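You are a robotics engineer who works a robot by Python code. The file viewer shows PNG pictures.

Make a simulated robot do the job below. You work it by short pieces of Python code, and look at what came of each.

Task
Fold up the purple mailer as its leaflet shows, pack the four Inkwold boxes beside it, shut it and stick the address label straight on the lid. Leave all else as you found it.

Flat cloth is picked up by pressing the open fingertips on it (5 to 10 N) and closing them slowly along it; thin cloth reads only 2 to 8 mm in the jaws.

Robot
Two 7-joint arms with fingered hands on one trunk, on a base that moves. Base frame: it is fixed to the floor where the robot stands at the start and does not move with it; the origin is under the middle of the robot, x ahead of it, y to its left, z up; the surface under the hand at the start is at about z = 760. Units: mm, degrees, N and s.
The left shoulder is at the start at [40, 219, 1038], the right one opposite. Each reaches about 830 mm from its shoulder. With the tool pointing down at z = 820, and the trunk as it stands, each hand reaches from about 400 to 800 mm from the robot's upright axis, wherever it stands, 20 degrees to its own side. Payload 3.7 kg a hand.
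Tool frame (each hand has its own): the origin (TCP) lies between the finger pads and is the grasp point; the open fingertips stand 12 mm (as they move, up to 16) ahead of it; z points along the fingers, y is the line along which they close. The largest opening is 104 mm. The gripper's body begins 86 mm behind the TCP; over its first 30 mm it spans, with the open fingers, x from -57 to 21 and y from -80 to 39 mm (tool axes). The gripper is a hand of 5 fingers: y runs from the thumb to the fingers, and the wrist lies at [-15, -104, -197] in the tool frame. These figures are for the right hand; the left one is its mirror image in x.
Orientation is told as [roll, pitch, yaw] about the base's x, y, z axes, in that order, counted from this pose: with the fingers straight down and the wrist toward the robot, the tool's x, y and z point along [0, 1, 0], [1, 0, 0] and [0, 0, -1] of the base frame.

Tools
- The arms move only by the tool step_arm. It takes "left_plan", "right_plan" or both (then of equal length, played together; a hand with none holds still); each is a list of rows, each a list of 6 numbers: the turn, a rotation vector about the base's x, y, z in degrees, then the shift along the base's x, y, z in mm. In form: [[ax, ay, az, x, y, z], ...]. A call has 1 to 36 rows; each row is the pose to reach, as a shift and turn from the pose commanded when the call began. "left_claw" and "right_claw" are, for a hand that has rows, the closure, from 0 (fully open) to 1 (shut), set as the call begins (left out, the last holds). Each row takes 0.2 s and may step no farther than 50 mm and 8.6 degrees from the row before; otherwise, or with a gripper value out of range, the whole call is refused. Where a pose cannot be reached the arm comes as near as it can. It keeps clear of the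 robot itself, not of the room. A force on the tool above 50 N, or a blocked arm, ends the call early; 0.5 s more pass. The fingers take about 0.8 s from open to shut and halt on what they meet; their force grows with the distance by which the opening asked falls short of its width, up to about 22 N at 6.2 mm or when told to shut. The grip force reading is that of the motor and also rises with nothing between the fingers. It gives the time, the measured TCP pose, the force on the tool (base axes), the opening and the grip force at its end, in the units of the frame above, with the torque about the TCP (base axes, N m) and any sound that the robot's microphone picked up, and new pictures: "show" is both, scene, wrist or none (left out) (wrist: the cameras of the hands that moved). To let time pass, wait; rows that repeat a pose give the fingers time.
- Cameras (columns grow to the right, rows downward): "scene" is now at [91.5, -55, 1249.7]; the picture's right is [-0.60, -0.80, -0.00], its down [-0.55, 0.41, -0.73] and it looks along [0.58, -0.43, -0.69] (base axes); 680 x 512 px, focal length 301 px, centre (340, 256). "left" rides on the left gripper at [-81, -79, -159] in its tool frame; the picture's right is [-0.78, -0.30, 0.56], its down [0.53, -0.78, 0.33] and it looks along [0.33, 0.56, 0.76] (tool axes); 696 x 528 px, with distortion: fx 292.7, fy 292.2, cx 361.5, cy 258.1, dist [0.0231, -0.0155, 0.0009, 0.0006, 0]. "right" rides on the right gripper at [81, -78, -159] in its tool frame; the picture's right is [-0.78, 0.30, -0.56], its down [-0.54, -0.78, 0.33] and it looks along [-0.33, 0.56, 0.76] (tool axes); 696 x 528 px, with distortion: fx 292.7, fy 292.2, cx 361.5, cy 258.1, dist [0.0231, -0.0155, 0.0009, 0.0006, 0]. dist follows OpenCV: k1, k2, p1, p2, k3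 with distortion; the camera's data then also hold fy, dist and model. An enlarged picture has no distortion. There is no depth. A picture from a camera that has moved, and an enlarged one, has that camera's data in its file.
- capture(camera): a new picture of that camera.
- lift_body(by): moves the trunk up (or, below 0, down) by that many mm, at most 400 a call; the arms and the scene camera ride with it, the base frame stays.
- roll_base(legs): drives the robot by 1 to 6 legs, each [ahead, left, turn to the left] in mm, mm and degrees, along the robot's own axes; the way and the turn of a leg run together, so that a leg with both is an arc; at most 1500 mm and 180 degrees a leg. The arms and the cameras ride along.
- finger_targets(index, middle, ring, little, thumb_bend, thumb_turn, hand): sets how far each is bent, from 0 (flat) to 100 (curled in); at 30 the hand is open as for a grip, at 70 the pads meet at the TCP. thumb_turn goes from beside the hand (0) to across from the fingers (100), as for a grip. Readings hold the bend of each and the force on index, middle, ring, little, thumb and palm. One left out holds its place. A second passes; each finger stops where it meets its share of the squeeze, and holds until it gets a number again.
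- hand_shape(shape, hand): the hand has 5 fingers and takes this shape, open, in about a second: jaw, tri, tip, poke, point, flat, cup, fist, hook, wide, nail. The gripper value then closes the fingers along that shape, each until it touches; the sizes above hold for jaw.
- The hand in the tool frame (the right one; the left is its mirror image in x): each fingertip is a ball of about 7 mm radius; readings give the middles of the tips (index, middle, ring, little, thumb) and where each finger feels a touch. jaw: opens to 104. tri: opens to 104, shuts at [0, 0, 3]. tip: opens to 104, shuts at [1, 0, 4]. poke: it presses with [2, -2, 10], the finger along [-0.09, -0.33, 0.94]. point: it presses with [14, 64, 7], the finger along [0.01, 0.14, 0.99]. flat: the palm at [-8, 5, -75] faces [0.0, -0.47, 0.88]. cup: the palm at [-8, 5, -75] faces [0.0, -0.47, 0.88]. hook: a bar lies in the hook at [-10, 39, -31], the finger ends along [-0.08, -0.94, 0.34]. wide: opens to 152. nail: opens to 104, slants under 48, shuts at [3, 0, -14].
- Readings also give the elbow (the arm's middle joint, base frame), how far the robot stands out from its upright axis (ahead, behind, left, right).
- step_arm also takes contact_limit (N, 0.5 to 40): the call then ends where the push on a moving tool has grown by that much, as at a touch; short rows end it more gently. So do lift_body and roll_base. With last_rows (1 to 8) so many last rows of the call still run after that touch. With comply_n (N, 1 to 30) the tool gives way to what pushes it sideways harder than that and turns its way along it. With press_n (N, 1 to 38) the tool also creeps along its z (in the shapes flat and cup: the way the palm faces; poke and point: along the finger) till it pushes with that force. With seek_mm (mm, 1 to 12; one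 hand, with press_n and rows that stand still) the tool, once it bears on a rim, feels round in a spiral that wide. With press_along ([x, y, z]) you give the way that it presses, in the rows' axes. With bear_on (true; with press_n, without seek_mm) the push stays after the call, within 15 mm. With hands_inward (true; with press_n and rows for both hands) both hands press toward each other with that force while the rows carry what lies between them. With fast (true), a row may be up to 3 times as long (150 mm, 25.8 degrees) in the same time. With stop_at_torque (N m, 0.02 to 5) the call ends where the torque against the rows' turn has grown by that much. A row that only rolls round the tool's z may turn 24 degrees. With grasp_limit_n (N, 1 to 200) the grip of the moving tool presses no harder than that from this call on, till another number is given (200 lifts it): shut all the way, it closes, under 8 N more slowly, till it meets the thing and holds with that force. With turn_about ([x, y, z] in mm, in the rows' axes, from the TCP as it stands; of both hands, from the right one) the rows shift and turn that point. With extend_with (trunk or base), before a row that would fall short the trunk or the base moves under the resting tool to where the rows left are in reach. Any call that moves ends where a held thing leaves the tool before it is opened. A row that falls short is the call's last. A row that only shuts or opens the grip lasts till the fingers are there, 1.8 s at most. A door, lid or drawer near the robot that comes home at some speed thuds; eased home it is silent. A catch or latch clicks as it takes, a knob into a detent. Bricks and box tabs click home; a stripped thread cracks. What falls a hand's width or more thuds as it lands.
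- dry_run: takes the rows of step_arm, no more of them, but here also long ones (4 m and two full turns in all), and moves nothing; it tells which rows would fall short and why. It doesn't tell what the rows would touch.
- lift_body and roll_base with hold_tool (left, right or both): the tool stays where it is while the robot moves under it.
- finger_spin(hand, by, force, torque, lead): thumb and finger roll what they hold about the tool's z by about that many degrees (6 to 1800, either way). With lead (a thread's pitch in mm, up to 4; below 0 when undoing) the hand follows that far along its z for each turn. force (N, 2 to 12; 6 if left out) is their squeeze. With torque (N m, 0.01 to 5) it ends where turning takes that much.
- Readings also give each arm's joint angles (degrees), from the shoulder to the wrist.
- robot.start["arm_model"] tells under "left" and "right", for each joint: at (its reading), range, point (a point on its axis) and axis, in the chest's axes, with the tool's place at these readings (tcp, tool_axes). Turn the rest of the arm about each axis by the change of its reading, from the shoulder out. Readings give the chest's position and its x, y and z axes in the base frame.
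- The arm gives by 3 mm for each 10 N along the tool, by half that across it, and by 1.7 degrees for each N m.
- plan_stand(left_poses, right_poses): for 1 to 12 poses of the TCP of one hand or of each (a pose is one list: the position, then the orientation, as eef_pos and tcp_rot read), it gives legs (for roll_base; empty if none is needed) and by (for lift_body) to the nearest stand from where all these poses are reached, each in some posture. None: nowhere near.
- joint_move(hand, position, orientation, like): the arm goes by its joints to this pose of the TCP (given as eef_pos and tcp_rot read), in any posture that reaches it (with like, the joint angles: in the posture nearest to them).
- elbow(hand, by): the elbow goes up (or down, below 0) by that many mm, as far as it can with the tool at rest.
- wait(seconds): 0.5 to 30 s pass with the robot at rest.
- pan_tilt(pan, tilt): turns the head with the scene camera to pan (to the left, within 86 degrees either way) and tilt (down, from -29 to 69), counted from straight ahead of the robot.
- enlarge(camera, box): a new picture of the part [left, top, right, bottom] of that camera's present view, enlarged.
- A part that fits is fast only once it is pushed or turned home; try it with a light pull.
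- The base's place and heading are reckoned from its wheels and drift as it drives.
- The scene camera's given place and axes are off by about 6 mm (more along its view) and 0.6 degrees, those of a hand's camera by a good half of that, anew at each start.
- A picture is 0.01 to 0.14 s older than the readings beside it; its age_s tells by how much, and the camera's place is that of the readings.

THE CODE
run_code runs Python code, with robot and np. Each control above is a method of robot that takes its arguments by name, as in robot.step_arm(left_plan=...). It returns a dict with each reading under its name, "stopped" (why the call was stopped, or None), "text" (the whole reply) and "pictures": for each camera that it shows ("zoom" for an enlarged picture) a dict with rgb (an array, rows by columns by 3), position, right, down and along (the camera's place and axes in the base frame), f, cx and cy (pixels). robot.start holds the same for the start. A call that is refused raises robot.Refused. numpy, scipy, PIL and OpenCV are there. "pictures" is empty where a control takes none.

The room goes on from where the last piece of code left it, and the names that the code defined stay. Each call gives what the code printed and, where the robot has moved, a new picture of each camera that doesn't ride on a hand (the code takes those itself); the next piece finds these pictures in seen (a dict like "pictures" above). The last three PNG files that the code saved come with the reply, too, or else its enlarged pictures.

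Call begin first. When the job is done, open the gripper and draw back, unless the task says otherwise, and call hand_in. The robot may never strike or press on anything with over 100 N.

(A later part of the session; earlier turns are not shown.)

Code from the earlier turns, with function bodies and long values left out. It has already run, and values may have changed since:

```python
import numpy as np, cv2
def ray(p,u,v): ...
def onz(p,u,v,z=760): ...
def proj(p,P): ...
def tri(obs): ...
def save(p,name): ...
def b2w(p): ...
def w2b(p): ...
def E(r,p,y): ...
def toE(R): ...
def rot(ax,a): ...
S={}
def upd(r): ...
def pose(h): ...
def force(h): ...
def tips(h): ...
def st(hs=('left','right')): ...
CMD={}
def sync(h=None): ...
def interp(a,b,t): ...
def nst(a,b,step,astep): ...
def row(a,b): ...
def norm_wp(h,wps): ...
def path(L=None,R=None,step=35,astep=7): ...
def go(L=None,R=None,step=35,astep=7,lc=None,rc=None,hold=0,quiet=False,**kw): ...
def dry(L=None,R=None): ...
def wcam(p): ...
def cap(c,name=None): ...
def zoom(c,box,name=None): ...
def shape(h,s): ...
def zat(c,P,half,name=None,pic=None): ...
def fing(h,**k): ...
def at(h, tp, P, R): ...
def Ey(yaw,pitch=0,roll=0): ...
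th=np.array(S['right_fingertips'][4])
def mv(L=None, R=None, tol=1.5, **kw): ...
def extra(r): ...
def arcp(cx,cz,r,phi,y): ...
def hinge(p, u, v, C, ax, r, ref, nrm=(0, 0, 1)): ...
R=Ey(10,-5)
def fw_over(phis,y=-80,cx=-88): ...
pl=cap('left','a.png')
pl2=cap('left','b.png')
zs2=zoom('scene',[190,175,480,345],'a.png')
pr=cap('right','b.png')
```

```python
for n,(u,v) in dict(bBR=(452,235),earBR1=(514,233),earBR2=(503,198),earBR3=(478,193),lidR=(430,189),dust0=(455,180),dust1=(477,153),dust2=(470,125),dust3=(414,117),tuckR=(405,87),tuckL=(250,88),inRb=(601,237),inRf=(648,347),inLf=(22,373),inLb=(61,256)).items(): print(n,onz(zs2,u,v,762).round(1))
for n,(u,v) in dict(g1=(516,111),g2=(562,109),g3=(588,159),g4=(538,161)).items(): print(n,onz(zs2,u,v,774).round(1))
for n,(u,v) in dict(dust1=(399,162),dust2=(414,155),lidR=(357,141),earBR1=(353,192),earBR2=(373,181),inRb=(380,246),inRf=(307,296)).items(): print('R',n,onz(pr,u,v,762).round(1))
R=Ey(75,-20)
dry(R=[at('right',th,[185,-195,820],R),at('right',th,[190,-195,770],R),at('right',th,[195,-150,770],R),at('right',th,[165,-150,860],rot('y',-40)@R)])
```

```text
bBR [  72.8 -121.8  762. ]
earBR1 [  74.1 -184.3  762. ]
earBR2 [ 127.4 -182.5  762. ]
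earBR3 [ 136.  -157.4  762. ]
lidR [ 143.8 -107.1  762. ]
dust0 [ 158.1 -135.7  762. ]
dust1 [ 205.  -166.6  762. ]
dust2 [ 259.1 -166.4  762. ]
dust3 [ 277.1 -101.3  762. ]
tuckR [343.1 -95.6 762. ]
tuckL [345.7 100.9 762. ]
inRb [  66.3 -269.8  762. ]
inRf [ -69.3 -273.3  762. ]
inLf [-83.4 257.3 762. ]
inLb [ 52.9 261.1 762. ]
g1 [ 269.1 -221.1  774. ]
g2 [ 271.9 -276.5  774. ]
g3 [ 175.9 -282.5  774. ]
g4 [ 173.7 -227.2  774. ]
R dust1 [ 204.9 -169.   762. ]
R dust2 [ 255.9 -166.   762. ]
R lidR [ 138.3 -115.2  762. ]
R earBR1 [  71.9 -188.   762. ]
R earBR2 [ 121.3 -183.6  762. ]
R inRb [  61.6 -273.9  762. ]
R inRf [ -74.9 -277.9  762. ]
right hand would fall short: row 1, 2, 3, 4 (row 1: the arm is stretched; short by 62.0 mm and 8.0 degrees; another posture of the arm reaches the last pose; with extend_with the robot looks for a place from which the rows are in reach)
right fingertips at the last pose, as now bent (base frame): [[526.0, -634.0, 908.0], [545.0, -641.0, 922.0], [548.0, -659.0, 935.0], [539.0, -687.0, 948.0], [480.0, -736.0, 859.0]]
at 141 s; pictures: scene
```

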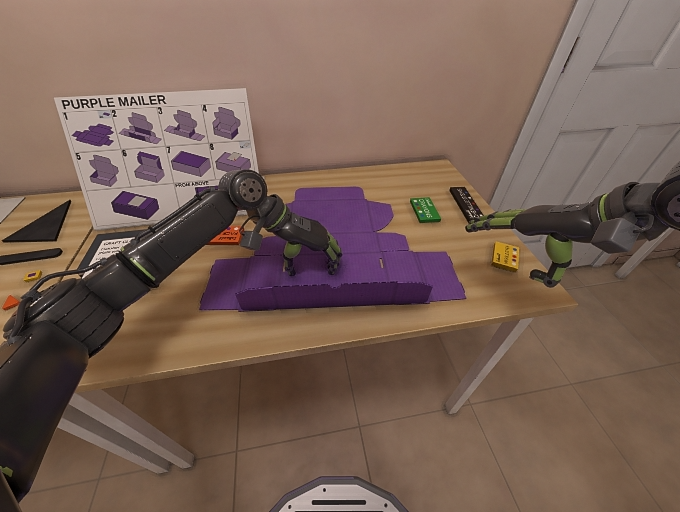

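```python
sync('left')
go(L=([0,40,860],None),quiet=True)
mv(L=([0,270,920],Ey(-50,0)),R=([-60,-300,920],Ey(45,0)))
r=upd(robot.roll_base(legs=[[95,0,0]])); extra(r); sync(); st()
print(b2w(S['chest position']),S['robot x, y, heading'])
r=upd(robot.pan_tilt(pan=0,tilt=52))
ps=cap('scene')
zs2=zoom('scene',[170,140,520,380],'a.png')
```

```text
left p [ -0.4 269.  920.9] e [  0.    0.3 -49.9] F [-0.5 -0.2  0.6] w 67.2 ff [0.0, 0.1, 0.0, 0.0, 0.0, 0.0] j [ 70  56 -46  89  91 -82 -21]
right p [ -59.2 -301.   920.6] e [-0.1  0.2 44.9] F [ 0.8 -0.8 -0.5] w 107.8 ff [0.0, 0.1, 0.1, 0.0, 0.1, 0.1] j [ 83  68 -68 102  99 -70 -13]
left p [ 95.5 266.8 919.1] e [ -0.    0.3 -50.1] F [-0.5  0.2  0.4] w 67.2 ff [0.1, 0.0, 0.0, 0.0, 0.0, 0.1] j [ 70  56 -46  89  91 -82 -21]
right p [  35.  -303.7  919.2] e [-0.1  0.3 44.8] F [ 0.4 -0.3  0.3] w 107.8 ff [0.1, 0.0, 0.1, 0.1, 0.0, 0.0] j [ 83  68 -68 102  99 -70 -13]
[-438.26   -9.09 1044.1 ] [40.7, -294.9, -33.7]
at 148 s; pictures: scene, a.png
```

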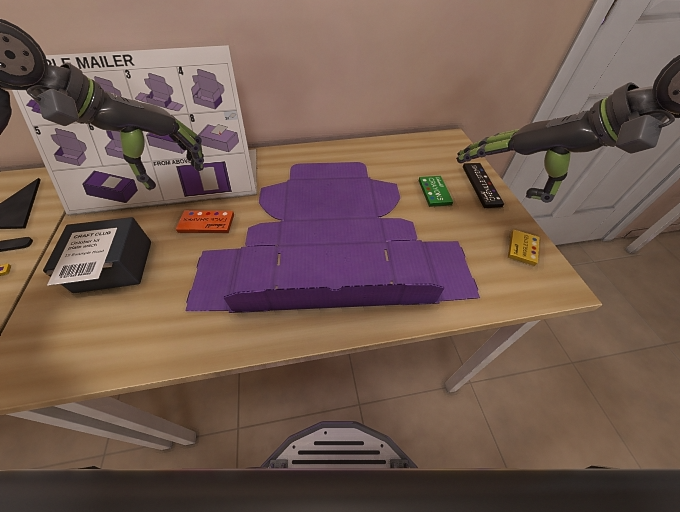

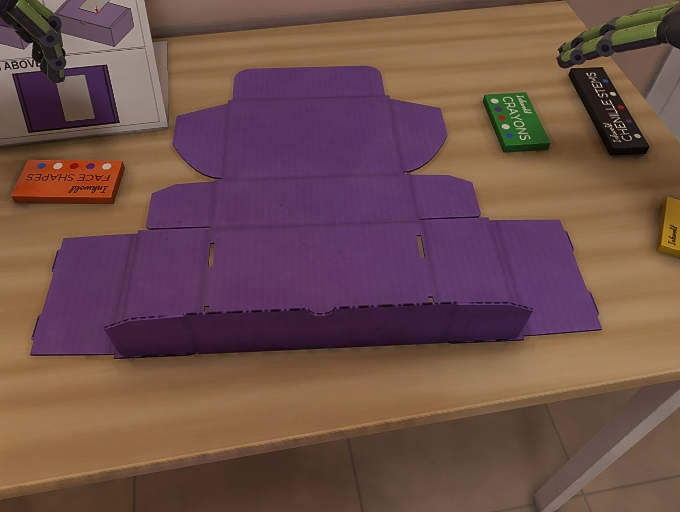

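```python
for n,(u,v) in dict(bBR=(420,221),bBL=(212,228),earBR1=(480,217),lidR=(403,172),lidL=(224,178),dust1=(447,138),dust2=(441,109),inRb=(560,220),inRf=(601,329),inLf=(31,354),inLb=(63,239)).items(): print(n,onz(zs2,u,v,762).round(1))
for n,(u,v) in dict(fwL=(190,313),fwR=(455,304),notch=(320,309)).items(): print(n,onz(zs2,u,v,833).round(1))
for n,(u,v) in dict(g1=(483,94),g2=(526,92),g3=(550,143),g4=(503,145)).items(): print(n,onz(zs2,u,v,774).round(1))
R=Ey(70,-15)
dry(R=[at('right',th,[180,-195,820],R),at('right',th,[185,-190,771],R),at('right',th,[195,-145,771],R),at('right',th,[165,-145,860],rot('y',-40)@R)])
dry(L=[([-88,60,900],Ey(-20,0)),([-88,60,812],Ey(0,0)),([-80,60,900],Ey(0,8))])
```

```text
bBR [  68.7 -118.9  762. ]
bBL [ 64.2 105.1 762. ]
earBR1 [  72.8 -184.9  762. ]
lidR [ 143.6 -108.1  762. ]
lidL [139.   98.8 762. ]
dust1 [ 200.7 -167.7  762. ]
dust2 [ 255.8 -168.1  762. ]
inRb [  66.4 -270.8  762. ]
inRf [ -68.8 -273.6  762. ]
inLf [-82.1 255.7 762. ]
inLb [ 52.9 261.  762. ]
fwL [-85.8  96.9 833. ]
fwR [ -82.4 -121.5  833. ]
notch [-84.5  -9.6 833. ]
g1 [ 269.3 -222.1  774. ]
g2 [ 272.1 -278.   774. ]
g3 [ 175.6 -284.3  774. ]
g4 [ 173.5 -228.   774. ]
every row is in reach
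right fingertips at the last pose, as now bent (base frame): [[540.0, -636.0, 909.0], [558.0, -645.0, 922.0], [560.0, -664.0, 936.0], [547.0, -691.0, 949.0], [481.0, -732.0, 860.0]]
every row is in reach
left fingertips at the last pose, as now bent (base frame): [[414.0, -454.0, 891.0], [423.0, -440.0, 891.0], [433.0, -426.0, 895.0], [443.0, -416.0, 907.0], [348.0, -405.0, 903.0]]
at 148 s; pictures: scene
```

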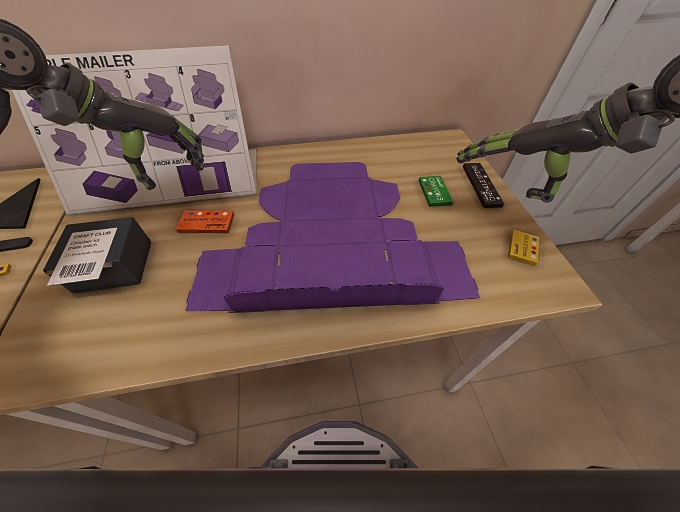

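```python
mv(L=[([-40,150,920],Ey(-25,0)),([-87,25,870],Ey(1,0))],lc=0.5)
mv(L=([-87,25,812],None))
cap('left','a.png')
go(L=(None,),lc=1.0,hold=4)
print(tips('left'))
cap('left','b.png')
```

```text
left p [-86.5  24.8 869.1] e [0.4 0.  1.1] F [ 0.2 -0.3 -0.1] w 51.7 ff [0.0, 0.0, 0.0, 0.1, 0.0, 0.1] j [  86   24  -81  136   57 -111  105]
left p [-87.1  24.2 813.1] e [ 0.  -0.3  1. ] F [ 0.3  1.  -0.2] w 51.7 ff [0.0, 0.0, 0.0, 0.0, 0.1, 0.0] j [  87   25  -96  136   48 -102  111]
  >> left_touch: [[-6.9, -1.2, 3.8], [10.8, -2.0, 2.5], [28.5, -2.4, 0.8], [43.1, -5.0, -13.8], [0.3, -4.7, 3.5]]
left p [-87.4  24.1 812.9] e [ 0.1 -0.4  0.8] F [-0.1 -0.6  0.1] w 0.1 ff [11.2, 4.1, 3.9, 0.7, 19.6, 0.1] j [  87   25  -96  136   48 -102  111]
[[-84.09  17.07 809.21]
 [-85.04  34.76 809.44]
 [-86.11  52.44 812.46]
 [-85.91  67.22 826.29]
 [-96.18  23.   809.74]]
at 156 s; pictures: scene, a.png, b.png
```

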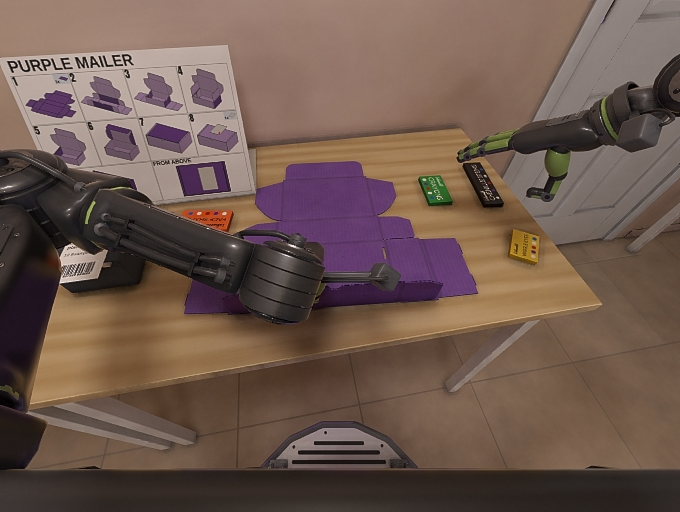

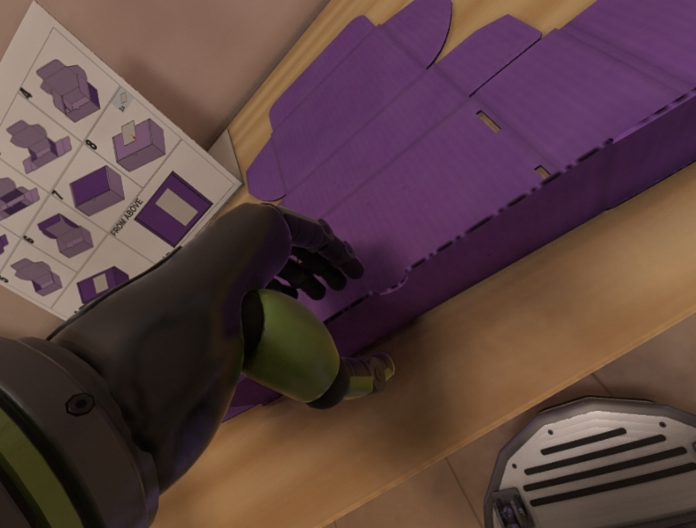

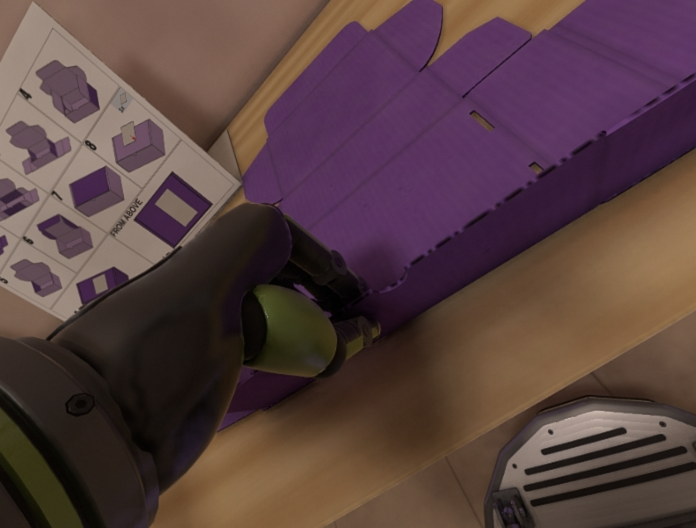

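```python
go(L=[([-86,24,840],Ey(-1,2)),([-80,24,925],Ey(-2.5,7))],step=12)
zs2=zoom('scene',[170,120,520,380],'a.png')
pr=cap('right','b.png')
```

```text
>> left_touch: [[-8.1, -0.3, 3.8], [10.6, -1.8, 3.0], [26.2, -4.1, -0.5], -, [-0.5, -4.1, 2.8]]
left p [-79.4  25.4 924.8] e [-0.   6.9 -2.6] F [-1.3 -0.4 -0.4] w 0.1 ff [13.6, 3.1, 3.6, 0.1, 20.8, 0.0] j [102  28 -82 129  77 -99  98]
at 159 s; pictures: scene, a.png, b.png
```

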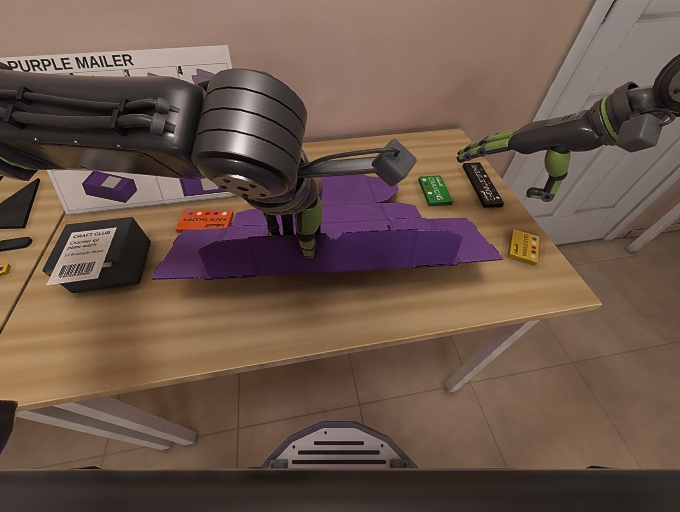

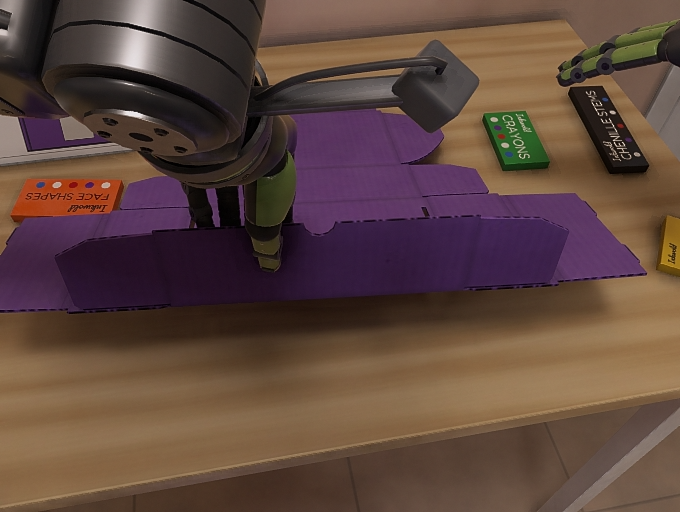

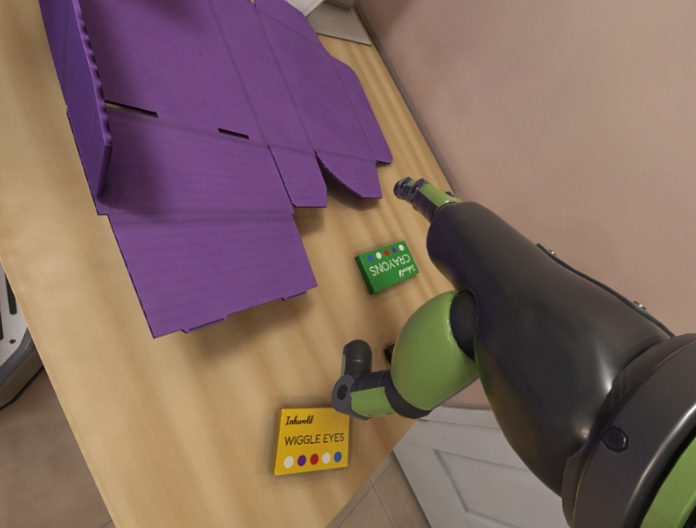

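```python
zr=zoom('right',[280,120,420,226],'a.png')
zs3=zoom('scene',[350,160,450,235],'b.png')
print(tri([(pr,327,207),(zs2,475,168)]),tri([(pr,316,152),(zs2,408,164)]),tri([(pr,360,197),(zs2,445,133)]),tri([(pr,317,286),(zs2,578,194)]))
```

```text
(array([ 121.46, -179.  ,  814.05]), [1.6146328971581159, 1.6146328971581023]) (array([ 129.75, -107.37,  816.6 ]), [0.498655827474272, 0.49865582747431175]) (array([ 194.36, -159.96,  799.31]), [3.7094768933788407, 3.709476893378843]) (array([  65.56, -268.6 ,  829.46]), [1.1289733932224228, 1.1289733932224326])
at 159 s; pictures: a.png, b.png
```

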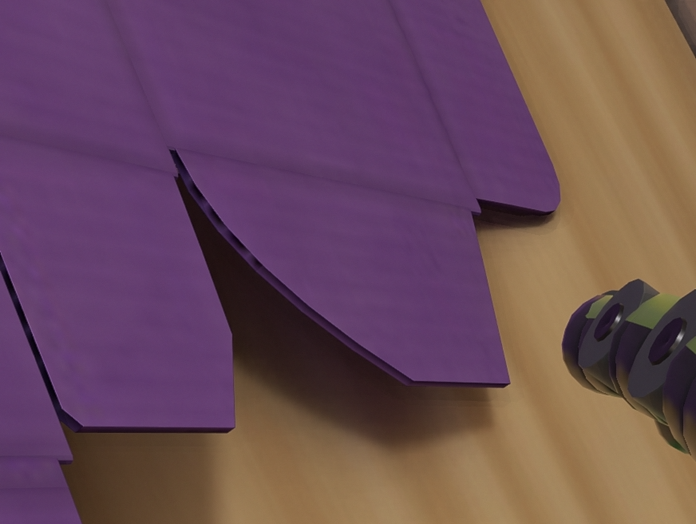

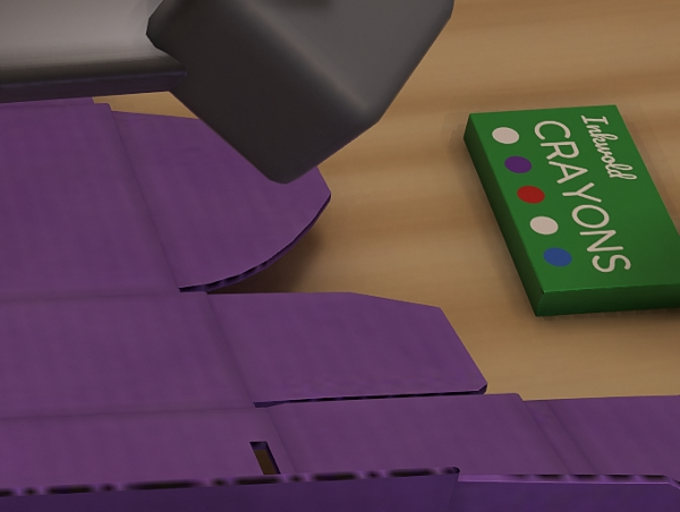

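```python
th=np.array(S['right_fingertips'][4]);print(th)
R=Ey(55,-15)
mv(R=[at('right',th,[165,-190,860],R),at('right',th,[168,-186,800],R)])
go(R=at('right',th,[168,-186,781],R),step=4,contact_limit=2)
go(R=at('right',th,[198,-143,781],R),step=5,contact_limit=2)
print(tips('right'))
cap('right','a.png')
```

```text
[  0.8 -28.6 -14.3]
right p [ 187.4 -163.1  794.7] e [  0.4 -14.6  54.9] F [ 1.3 -0.4  0.3] w 107.8 ff [0.0, 0.0, 0.1, 0.0, 0.0, 0.0] j [ 69  36 -67  68 101 -49 -40]
  >> left_touch: [[-4.2, -0.2, 4.1], [10.0, -1.8, 3.1], [27.3, -3.3, -0.7], [42.2, -4.1, -13.1], [1.8, -4.5, 3.0]]
right p [ 187.6 -163.2  776.1] e [  0.3 -14.7  54.9] F [-0.2 -0.4 -0.1] w 107.8 ff [0.0, 0.0, 0.1, 0.0, 0.1, 0.0] j [ 67  36 -67  66 101 -47 -42]
  >> left_touch: [[-6.0, -0.5, 4.1], [10.6, -1.6, 2.6], [27.0, -2.9, -0.8], -, [0.3, -4.4, 3.4]]
right p [ 218.2 -119.3  774.3] e [  0.5 -14.7  54.9] F [-0.5 -0.8  1.2] w 107.8 ff [0.1, 0.0, 0.1, 0.0, 0.1, 0.0] j [ 69  26 -67  55 100 -48 -43]
[[ 257.6   -43.01  819.36]
 [ 283.09  -48.4   816.97]
 [ 295.36  -66.49  819.3 ]
 [ 298.31  -97.61  826.33]
 [ 199.64 -144.48  780.88]]
at 167 s; pictures: scene, a.png
```

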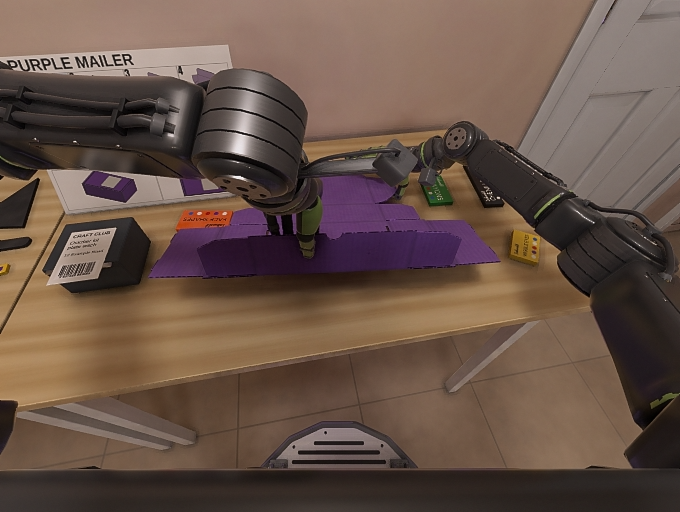

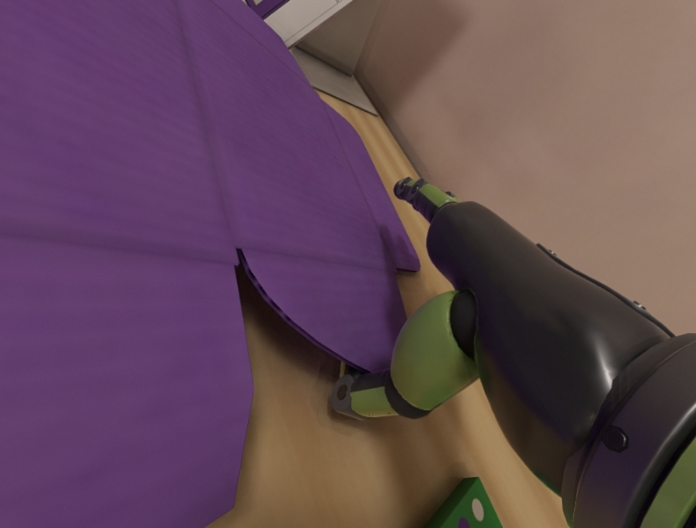

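```python
sync('left')
go(L=[([-88,24,850],Ey(-2.5,0)),([-92,24,818],Ey(-2.5,-4))],step=10)
go(L=([-92,24,808],None),step=2,contact_limit=2)
go(L=(None,),lc=0.6,hold=3,quiet=True)
cap('right','a.png')
mv(L=[([-92,24,870],None),([-20,30,880],Ey(-60,0)),([5,15,850],Ey(-80,0))],lc=0.6)
cap('left','b.png')
```

```text
>> left_touch: [[-8.2, 0.0, 3.5], [10.5, -2.2, 4.1], [27.0, -4.4, -0.1], -, [-0.4, -3.8, 1.9]]
  >> right_touch: [-, -, -, -, [1.2, -31.4, -23.6]]
left p [-89.7  22.2 818.1] e [-0.2 -3.8 -2.2] F [ 0.1  0.8 -0.2] w 0.1 ff [14.8, 2.2, 1.9, 0.2, 19.2, 0.0] j [  91   24 -100  139   46 -100  114]
  >> left_touch: [[-5.9, -0.1, 3.9], [10.1, -2.4, 4.4], [27.3, -3.7, 0.4], -, [1.1, -4.4, 2.7]]
  >> right_touch: [-, -, -, -, [0.3, -35.1, -24.5]]
left p [-91.1  23.4 811.8] e [ 0.  -3.9 -2.4] F [ 0.  -0.4  1.2] w 0.1 ff [13.8, 2.7, 2.8, 0.0, 19.2, 0.0] j [  91   24 -101  139   45 -100  114]
STOPPED: stopped in row 5 (left hand): the force on the tool changed by as much as was asked; the commanded pose now lies on the row's line, as far along as the tool got
left p [  5.6  14.5 849. ] e [  0.2   0.1 -79.7] F [ 0.3 -0.4  0. ] w 40.8 ff [0.0, 0.0, 0.1, 0.2, 0.0, 0.0] j [ 91  38 -90 105  99 -54 -14]
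at 177 s; pictures: scene, a.png, b.png
```

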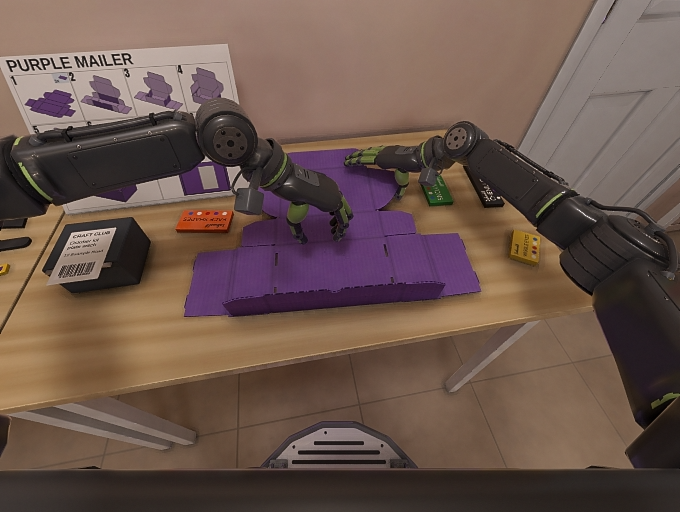

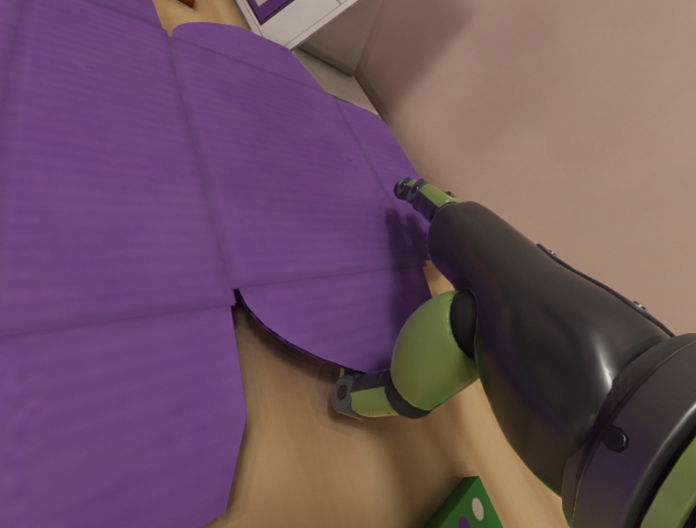

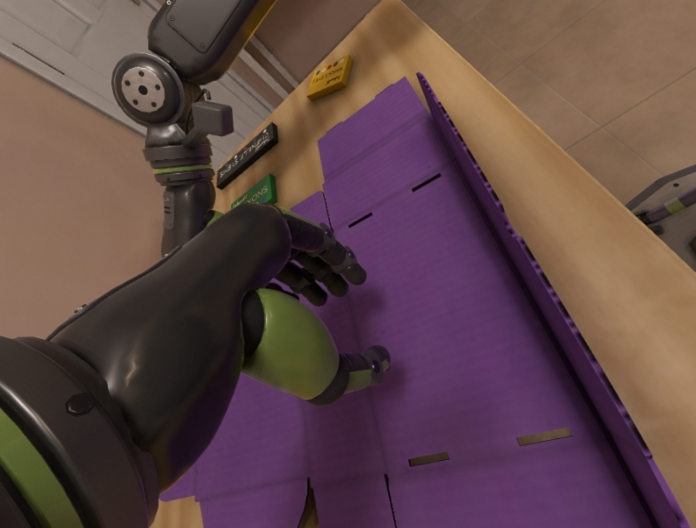

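```python
Rr=Ey(55,-15)
sync('right')
go(R=at('right',th,[197,-142,786],rot('y',-8)@Rr),step=4,astep=3)
mv(L=([-25,0,800],Ey(-80,0)),lc=0.35,quiet=True)
go(L=([-25,0,765],None),step=4,contact_limit=5)
go(L=(None,),hold=5,press_n=14,bear_on=True)
print(tips('left'))
pl=cap('left','a.png');pr=cap('right','b.png')
```

```text
>> right_touch: [-, -, -, -, [1.0, -25.5, -22.0]]
right p [ 215.  -117.7  781.6] e [ -7.1 -19.7  57.1] F [ 0.3 -0.1 -0.1] w 107.8 ff [0.1, 0.1, 0.0, 0.0, 0.5, 0.0] j [ 67  31 -69  66  96 -38 -42]
  >> left_touch: [-, [12.3, 39.9, 11.8], -, -, -]
  >> right_touch: [-, -, -, -, [2.3, -26.9, -21.5]]
left p [-27.7  -0.8 774.4] e [  0.2  -0.6 -79.8] F [0.6 0.6 2.2] w 67.5 ff [0.0, 2.0, 0.0, 0.0, 0.1, 0.1] j [ 84  38 -96 110  86 -45  -7]
STOPPED: stopped in row 9 (left hand): the force on the tool changed by as much as was asked; the commanded pose now lies on the row's line, as far along as the tool got
  >> left_touch: [[-9.3, 42.5, 10.5], [7.8, 40.4, 12.2], -, -, [-3.8, -47.0, 11.0]]
  >> right_touch: [-, -, -, -, [2.2, -26.6, -21.1]]
left p [-26.3  -2.7 775.8] e [  0.3  -0.2 -79.9] F [-0.6  2.3 14.9] w 67.9 ff [2.7, 2.5, 0.0, 0.0, 10.0, 0.0] j [ 84  37 -96 110  86 -45  -7]
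[[-24.56 -42.2  771.71]
 [ -8.64 -39.77 772.  ]
 [  8.79 -37.97 776.39]
 [ 22.08 -36.48 787.86]
 [-33.72  38.85 773.05]]
at 184 s; pictures: scene, a.png, b.png
```

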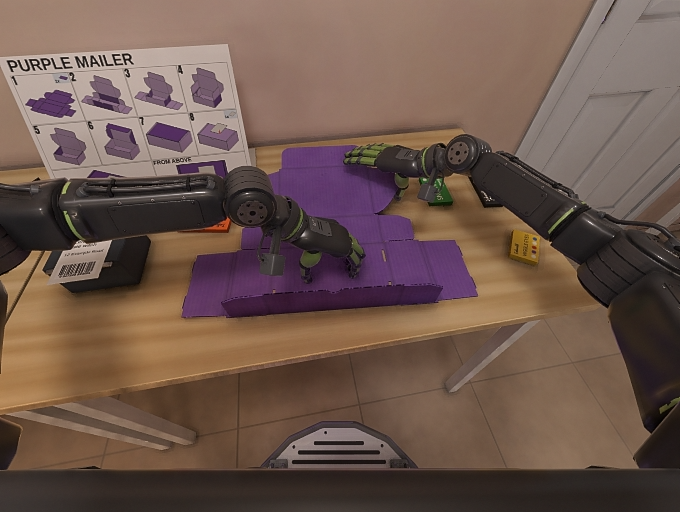

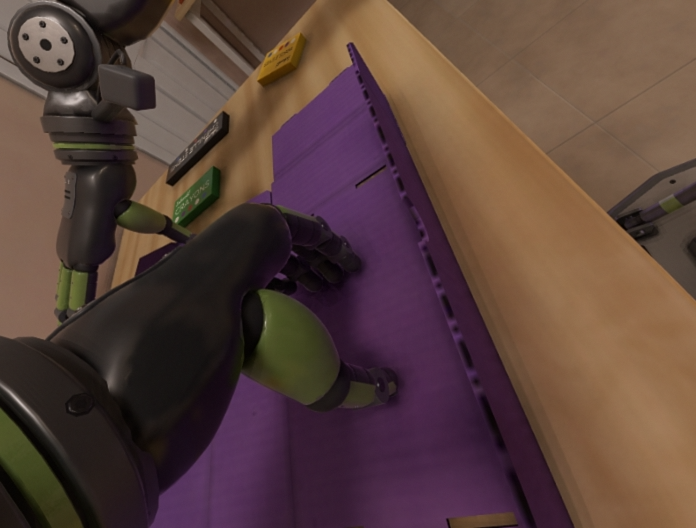

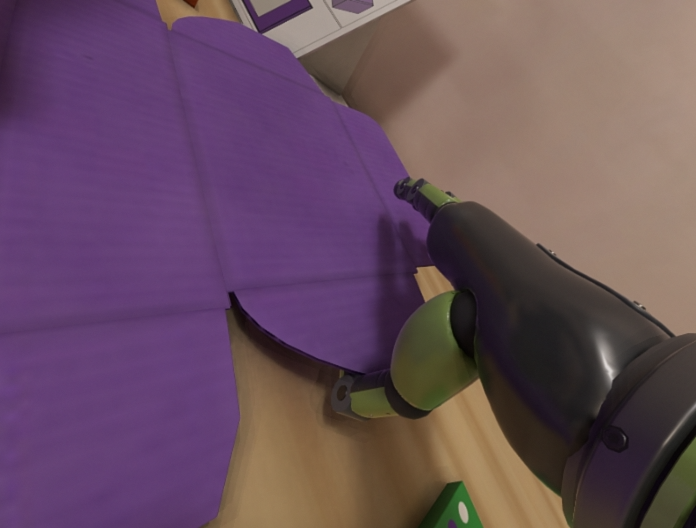

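```python
def about(P,C,ax,a):
    Q=rot(ax,a);C=np.array(C,float); return (C+Q@(P[0]-C),Q@P[1])
sync('right');P0=CMD['right']
P0=(P0[0]+[0,3,0],P0[1])
dry(R=[about(P0,[62,0,761],'y',-a) for a in (10,25,40,50)])
for a in (10,20,35,50):
    r=go(R=[about(P0,[62,0,761],'y',-q) for q in (a-5,a)],step=10,astep=4,quiet=True)
    print(a,tips('right')[4],force('right'),S['right_finger forces'],force('left'),r['stopped'])
    if r['stopped'] or np.linalg.norm(force('right'))>8: break
pl=cap('left','a.png');pr=cap('right','b.png')
```

```text
every row is in reach
right fingertips at the last pose, as now bent (base frame): [[507.0, -621.0, 949.0], [517.0, -633.0, 968.0], [510.0, -651.0, 980.0], [490.0, -675.0, 987.0], [454.0, -707.0, 879.0]]
10 [ 189.82 -138.    807.09] [ 0.1  -1.47 -2.4 ] [0.0, 0.0, 0.0, 0.0, 2.6, 0.0] [-0.24 -0.74 13.5 ] None
20 [ 177.69 -139.85  828.82] [ 2.39 -0.03 -2.3 ] [0.0, 0.0, 0.0, 0.1, 2.7, 0.0] [ 0.57 -0.71 13.  ] None
35 [ 156.22 -139.69  858.15] [ 1.45 -1.92 -3.  ] [0.0, 0.0, 0.0, 0.0, 2.8, 0.0] [-0.32 -0.44 14.5 ] None
50 [ 129.65 -140.56  877.76] [ 0.28 -1.01 -2.5 ] [0.0, 0.0, 0.0, 0.0, 2.8, 0.0] [ 1.25 -1.22 12.3 ] None
at 189 s; pictures: scene, a.png, b.png
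```

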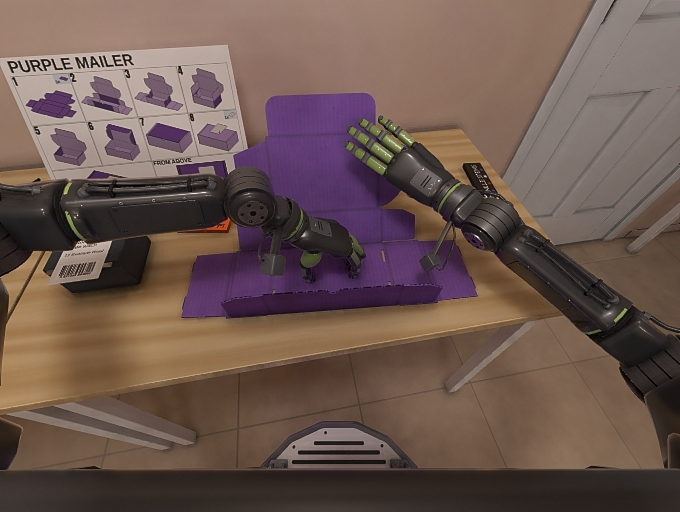

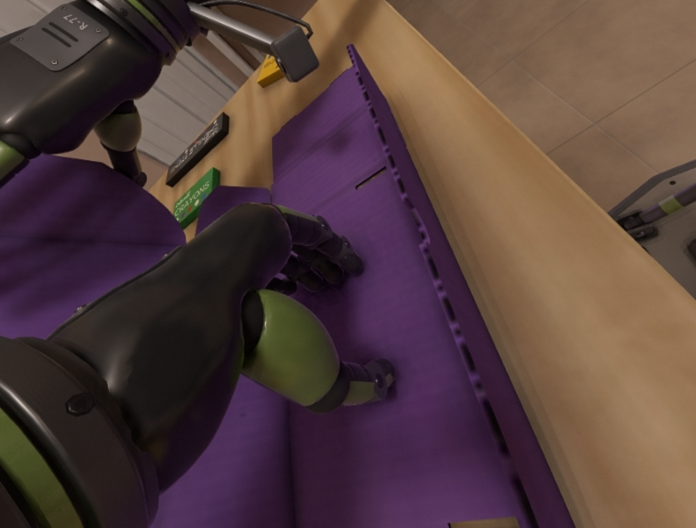

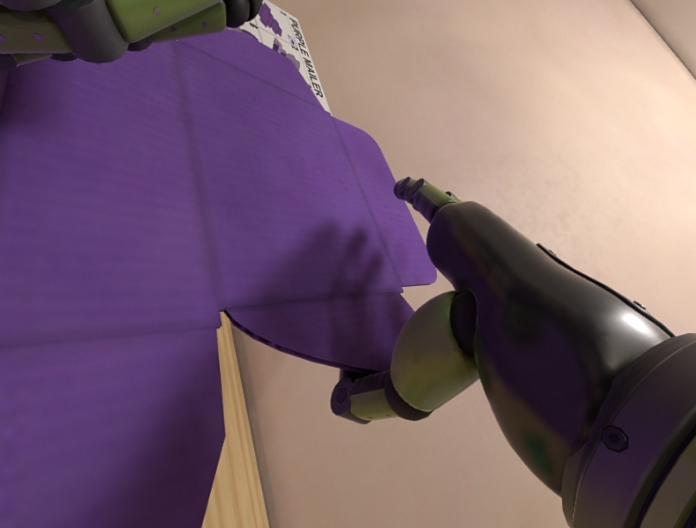

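```python
def campos(h,P): return P[0]+P[1]@np.array([81 if h=='right' else -81,-78,-159.])
def wrist(h,P): return P[0]+P[1]@np.array([-15 if h=='right' else 15,-104,-197.])
def bw(a,rl):
    T=about((P0[0]+P0[1]@th,P0[1]),[62,0,761],'y',-a)[0]
    return at('right',th,T,rot('y',-rl)@P0[1])
for a,rl in((50,50),(60,52),(70,55)): print(campos('right',bw(a,rl)),wrist('right',bw(a,rl)))
print(campos('left',pose('left')))
go(R=[bw(60,51),bw(66,52)],step=8,contact_limit=5)
pl=cap('left','a.png')
go(R=[bw(55,50),bw(45,42),bw(35,34),bw(27,28)],step=12,astep=5)
pr=cap('right','b.png')
```

```text
[ -38.26 -163.4   847.48] [ -32.62 -247.18  912.94]
[ -58.42 -163.4   851.66] [ -55.07 -247.18  917.28]
[ -79.04 -163.4   849.14] [ -79.13 -247.18  914.85]
[-120.6    59.    931.73]
  >> left_touch: [[-10.2, 40.9, 11.6], [7.2, 39.4, 12.4], -, -, [-4.3, -40.6, 11.1]]
  >> right_touch: [-, -, -, -, [3.5, -25.3, -18.2]]
right p [ 111.5 -114.   906.3] e [-63.8 -37.7  86.5] F [ 2.  -2.4 -3. ] w 110.0 ff [0.0, 0.0, 0.0, 0.0, 2.6, 0.0] j [ 31  43 -39 116  28 -14 -20]
  >> left_touch: [[-10.7, 40.9, 12.3], [7.7, 39.2, 11.9], -, -, [-4.4, -41.0, 11.2]]
  >> right_touch: [-, -, -, -, [-2.2, -39.3, -31.1]]
right p [ 190.8 -114.2  848. ] e [-34.8 -32.5  69.6] F [-0.  -0.1 -0.6] w 108.4 ff [0.1, 0.0, 0.0, 0.0, 0.8, 0.0] j [ 61  42 -68  92  62 -16 -23]
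at 194 s; pictures: scene, a.png, b.png
```

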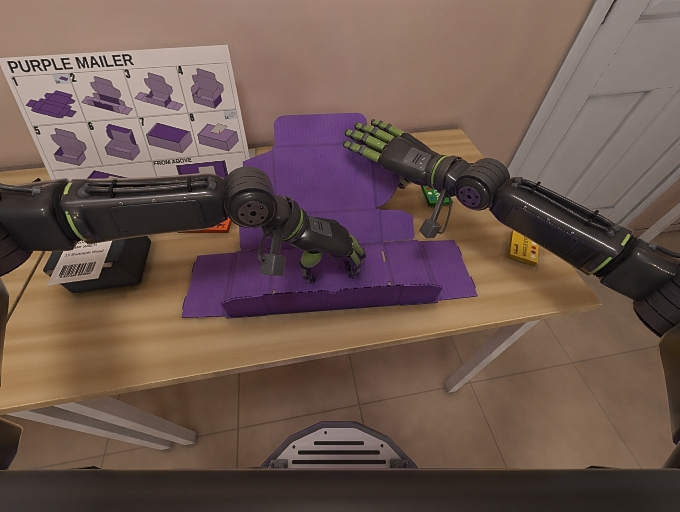

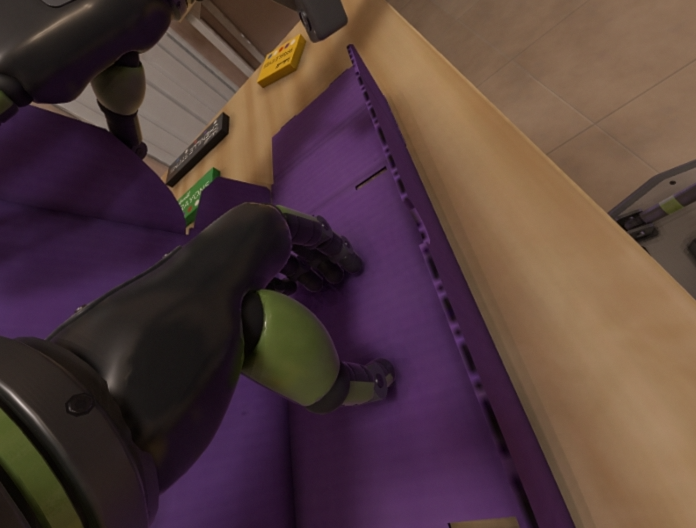

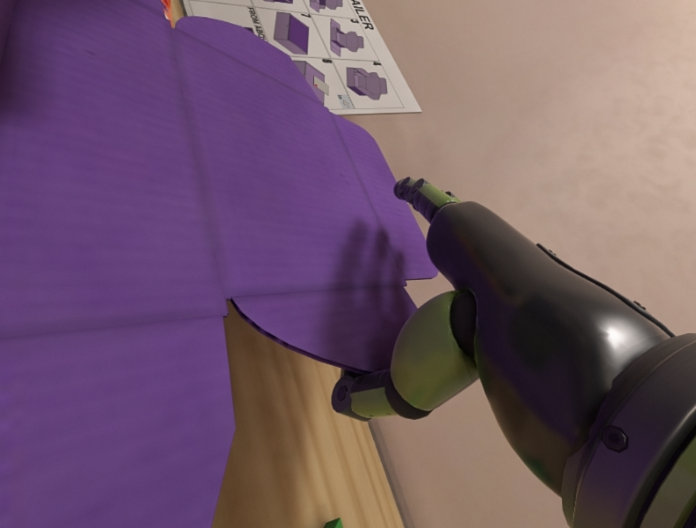

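```python
P=bw(21,24)
go(R=[P,(P[0]+[0,-50,0],None)],step=10,quiet=True)
mv(R=(P[0]+[-30,-170,30],Ey(80,-15)))
ix=np.array(S['right_fingertips'][0]);print(S['right_fingertips'])
pr=cap('right','a.png');zs2=zoom('scene',[290,90,470,260],'b.png')
Rf=Ey(82,-15)
def bi(th_,r=160,y=-112,off=9,R=None):
    t=np.radians(th_)
    return at('right',ix,[62+r*np.cos(t)+off*np.sin(t),y,761+r*np.sin(t)-off*np.cos(t)],Rf if R is None else R)
for a in (30,90,145):
    P=bi(a);print(a,np.array(S['right_fingertips'])@P[1].T+P[0],campos('right',P),wrist('right',P))
dry(R=[bi(32,y=-190),bi(32),bi(60),bi(90),bi(120),bi(145)])
```

```text
right p [ 167.5 -283.5  864.8] e [  0.1 -14.9  79.6] F [ 0.2 -0.5  0.9] w 107.6 ff [0.0, 0.0, 0.1, 0.0, 0.1, 0.0] j [ 82  33 -65  32 120 -88 -83]
[[11.8, 93.7, -21.9], [-12.2, 103.0, -17.2], [-32.6, 96.1, -21.6], [-52.8, 74.9, -34.6], [0.5, -28.1, -14.6]]
30 [[ 205.06 -112.    833.21]
 [ 230.25 -105.24  831.07]
 [ 249.37 -115.81  833.54]
 [ 266.05 -142.23  840.61]
 [ 200.14 -228.21  794.63]] [ 108.52 -301.74  921.19] [ 198.72 -349.71  951.17]
90 [[  71.   -112.    921.  ]
 [  96.19 -105.24  918.87]
 [ 115.3  -115.81  921.33]
 [ 131.99 -142.23  928.4 ]
 [  66.08 -228.21  882.42]] [ -25.55 -301.74 1008.99] [  64.65 -349.71 1038.97]
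145 [[ -63.9  -112.    860.14]
 [ -38.72 -105.24  858.01]
 [ -19.6  -115.81  860.48]
 [  -2.92 -142.23  867.55]
 [ -68.82 -228.21  821.57]] [-160.45 -301.74  948.13] [ -70.25 -349.71  978.11]
right hand would fall short: row 1, 2 (row 1: the arm is stretched; short by 49.0 mm and 1.0 degrees; another posture of the arm reaches the last pose; with extend_with the robot looks for a place from which the rows are in reach)
right fingertips at the last pose, as now bent (base frame): [[308.0, -581.0, 858.0], [331.0, -587.0, 856.0], [341.0, -607.0, 859.0], [342.0, -639.0, 866.0], [240.0, -676.0, 820.0]]
at 199 s; pictures: scene, a.png, b.png
```

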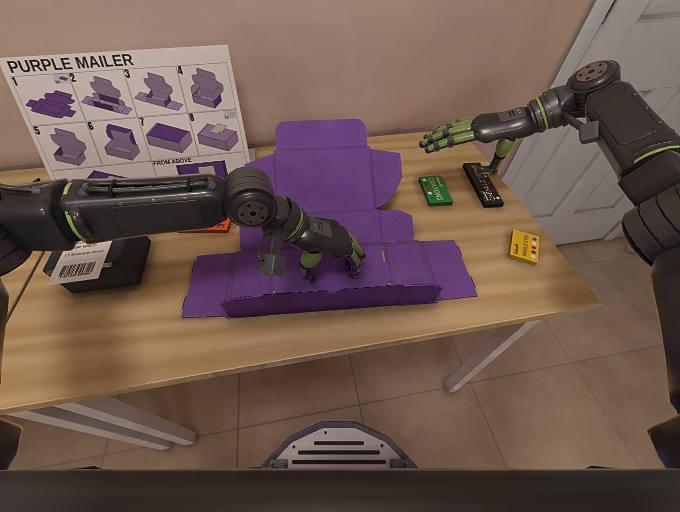

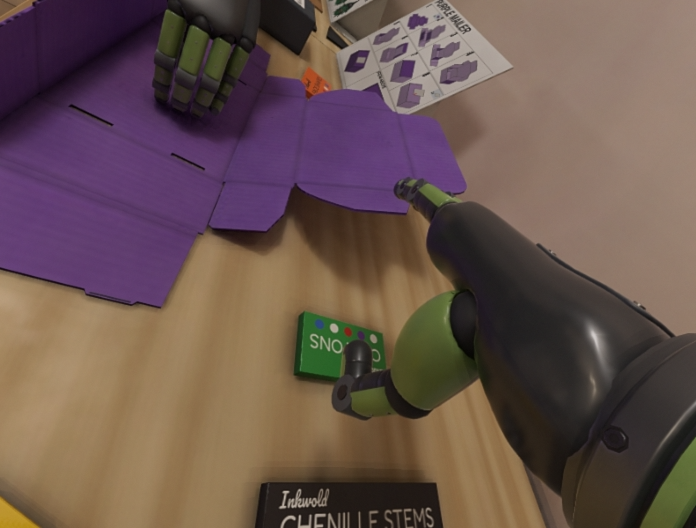

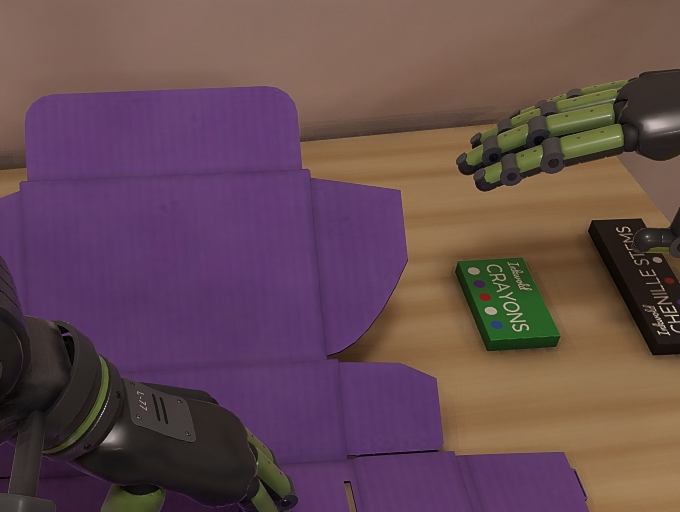

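```python
print(tri([(pr,295,184),(zs2,330,358)]),tri([(pr,408,212),(zs2,400,190)]),tri([(pr,223,182),(zs2,346,457)]))
Rf=Ey(68,-15)
for a in (28,):
    P=bi(a,r=150);print(a,np.array(S['right_fingertips'])@P[1].T+P[0],campos('right',P),wrist('right',P))
P=bi(28,r=150)
dry(R=[(P[0]+[-25,-65,0],P[1]),P,bi(60),bi(90),bi(120),bi(145)])
```

```text
(array([ 127.47, -102.19,  799.27]), [1.4157804187292538, 1.4157804187291478]) (array([ 221.71, -153.41,  873.49]), [1.1418555810603483, 1.1418555810602415]) (array([  64.5 , -111.92,  762.51]), [3.6451219107146686, 3.6451219107146127])
28 [[ 198.67 -112.    823.47]
 [ 224.74 -111.53  821.34]
 [ 240.73 -126.41  823.81]
 [ 250.53 -156.08  830.88]
 [ 165.78 -223.56  784.9 ]] [  59.09 -272.75  911.46] [ 135.   -341.12  941.44]
every row is in reach
right fingertips at the last pose, as now bent (base frame): [[307.0, -581.0, 858.0], [328.0, -593.0, 856.0], [334.0, -615.0, 859.0], [327.0, -646.0, 866.0], [219.0, -657.0, 820.0]]
at 199 s; pictures: scene
```

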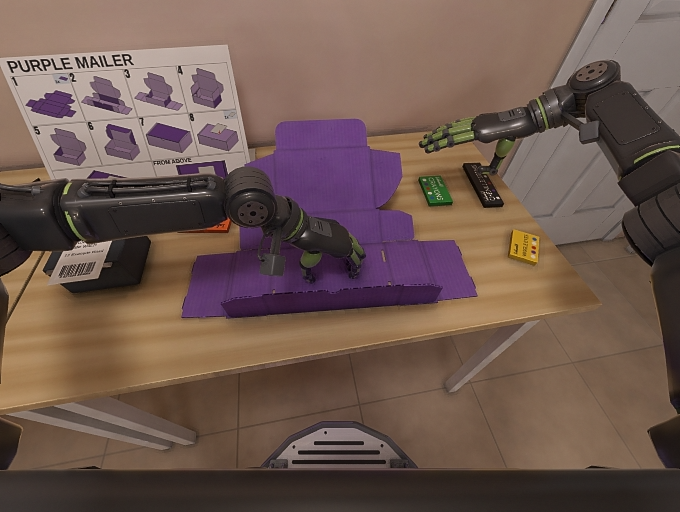

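```python
P=bi(30,r=148)
mv(R=[(P[0]+[-30,-75,40],P[1]),(P[0]+[-30,-75,0],P[1])])
go(R=P,step=5,contact_limit=4)
cap('right','a.png')
sync('right')
for a in (45,60,75,90):
    r=go(R=[bi(q,r=150) for q in (a-7,a)],step=10,quiet=True)
    print(a,tips('right')[0],force('right'),S['right_finger forces'],force('left'),r['stopped'])
    if r['stopped'] or np.linalg.norm(force('right'))>8: break
pl=cap('left','b.png');pr=cap('right','c.png')
```

```text
right p [ 145.  -267.2  782.6] e [ -0.  -14.8  67.7] F [-0.1  0.   0. ] w 107.6 ff [0.0, 0.1, 0.0, 0.0, 0.1, 0.0] j [ 68  46 -67  61 121 -64 -69]
  >> left_touch: [[-9.8, 42.4, 13.3], [8.1, 41.0, 12.6], -, -, [-4.2, -41.7, 11.0]]
  >> right_touch: [[16.1, 52.2, -65.4], -, -, -, -]
right p [ 175.3 -194.6  784.1] e [  0.  -14.9  67.6] F [-0.2 -1.  -0.2] w 106.6 ff [0.9, 0.0, 0.1, 0.0, 0.0, 0.0] j [ 71  36 -69  57 117 -59 -64]
45 [ 175.94 -106.77  869.11] [ 0.35  0.57 -0.8 ] [0.8, 0.0, 0.0, 0.0, 0.1, 0.0] [-1.16 -1.91 14.  ] None
60 [ 151.77 -112.77  892.26] [ 2.11 -1.27 -0.5 ] [1.5, 0.1, 0.1, 0.1, 0.0, 0.0] [ 0.07 -0.67 13.1 ] None
75 [ 109.   -109.91  905.76] [ 1.01 -1.97  0.2 ] [2.3, 0.1, 0.0, 0.0, 0.0, 0.1] [-0.36 -0.93 14.  ] None
90 [  66.37 -110.88  907.76] [ 1.23 -0.64  1.2 ] [1.7, 0.0, 0.0, 0.1, 0.0, 0.0] [-1.24 -0.66 13.3 ] None
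at 211 s; pictures: scene, a.png, b.png, c.png
```

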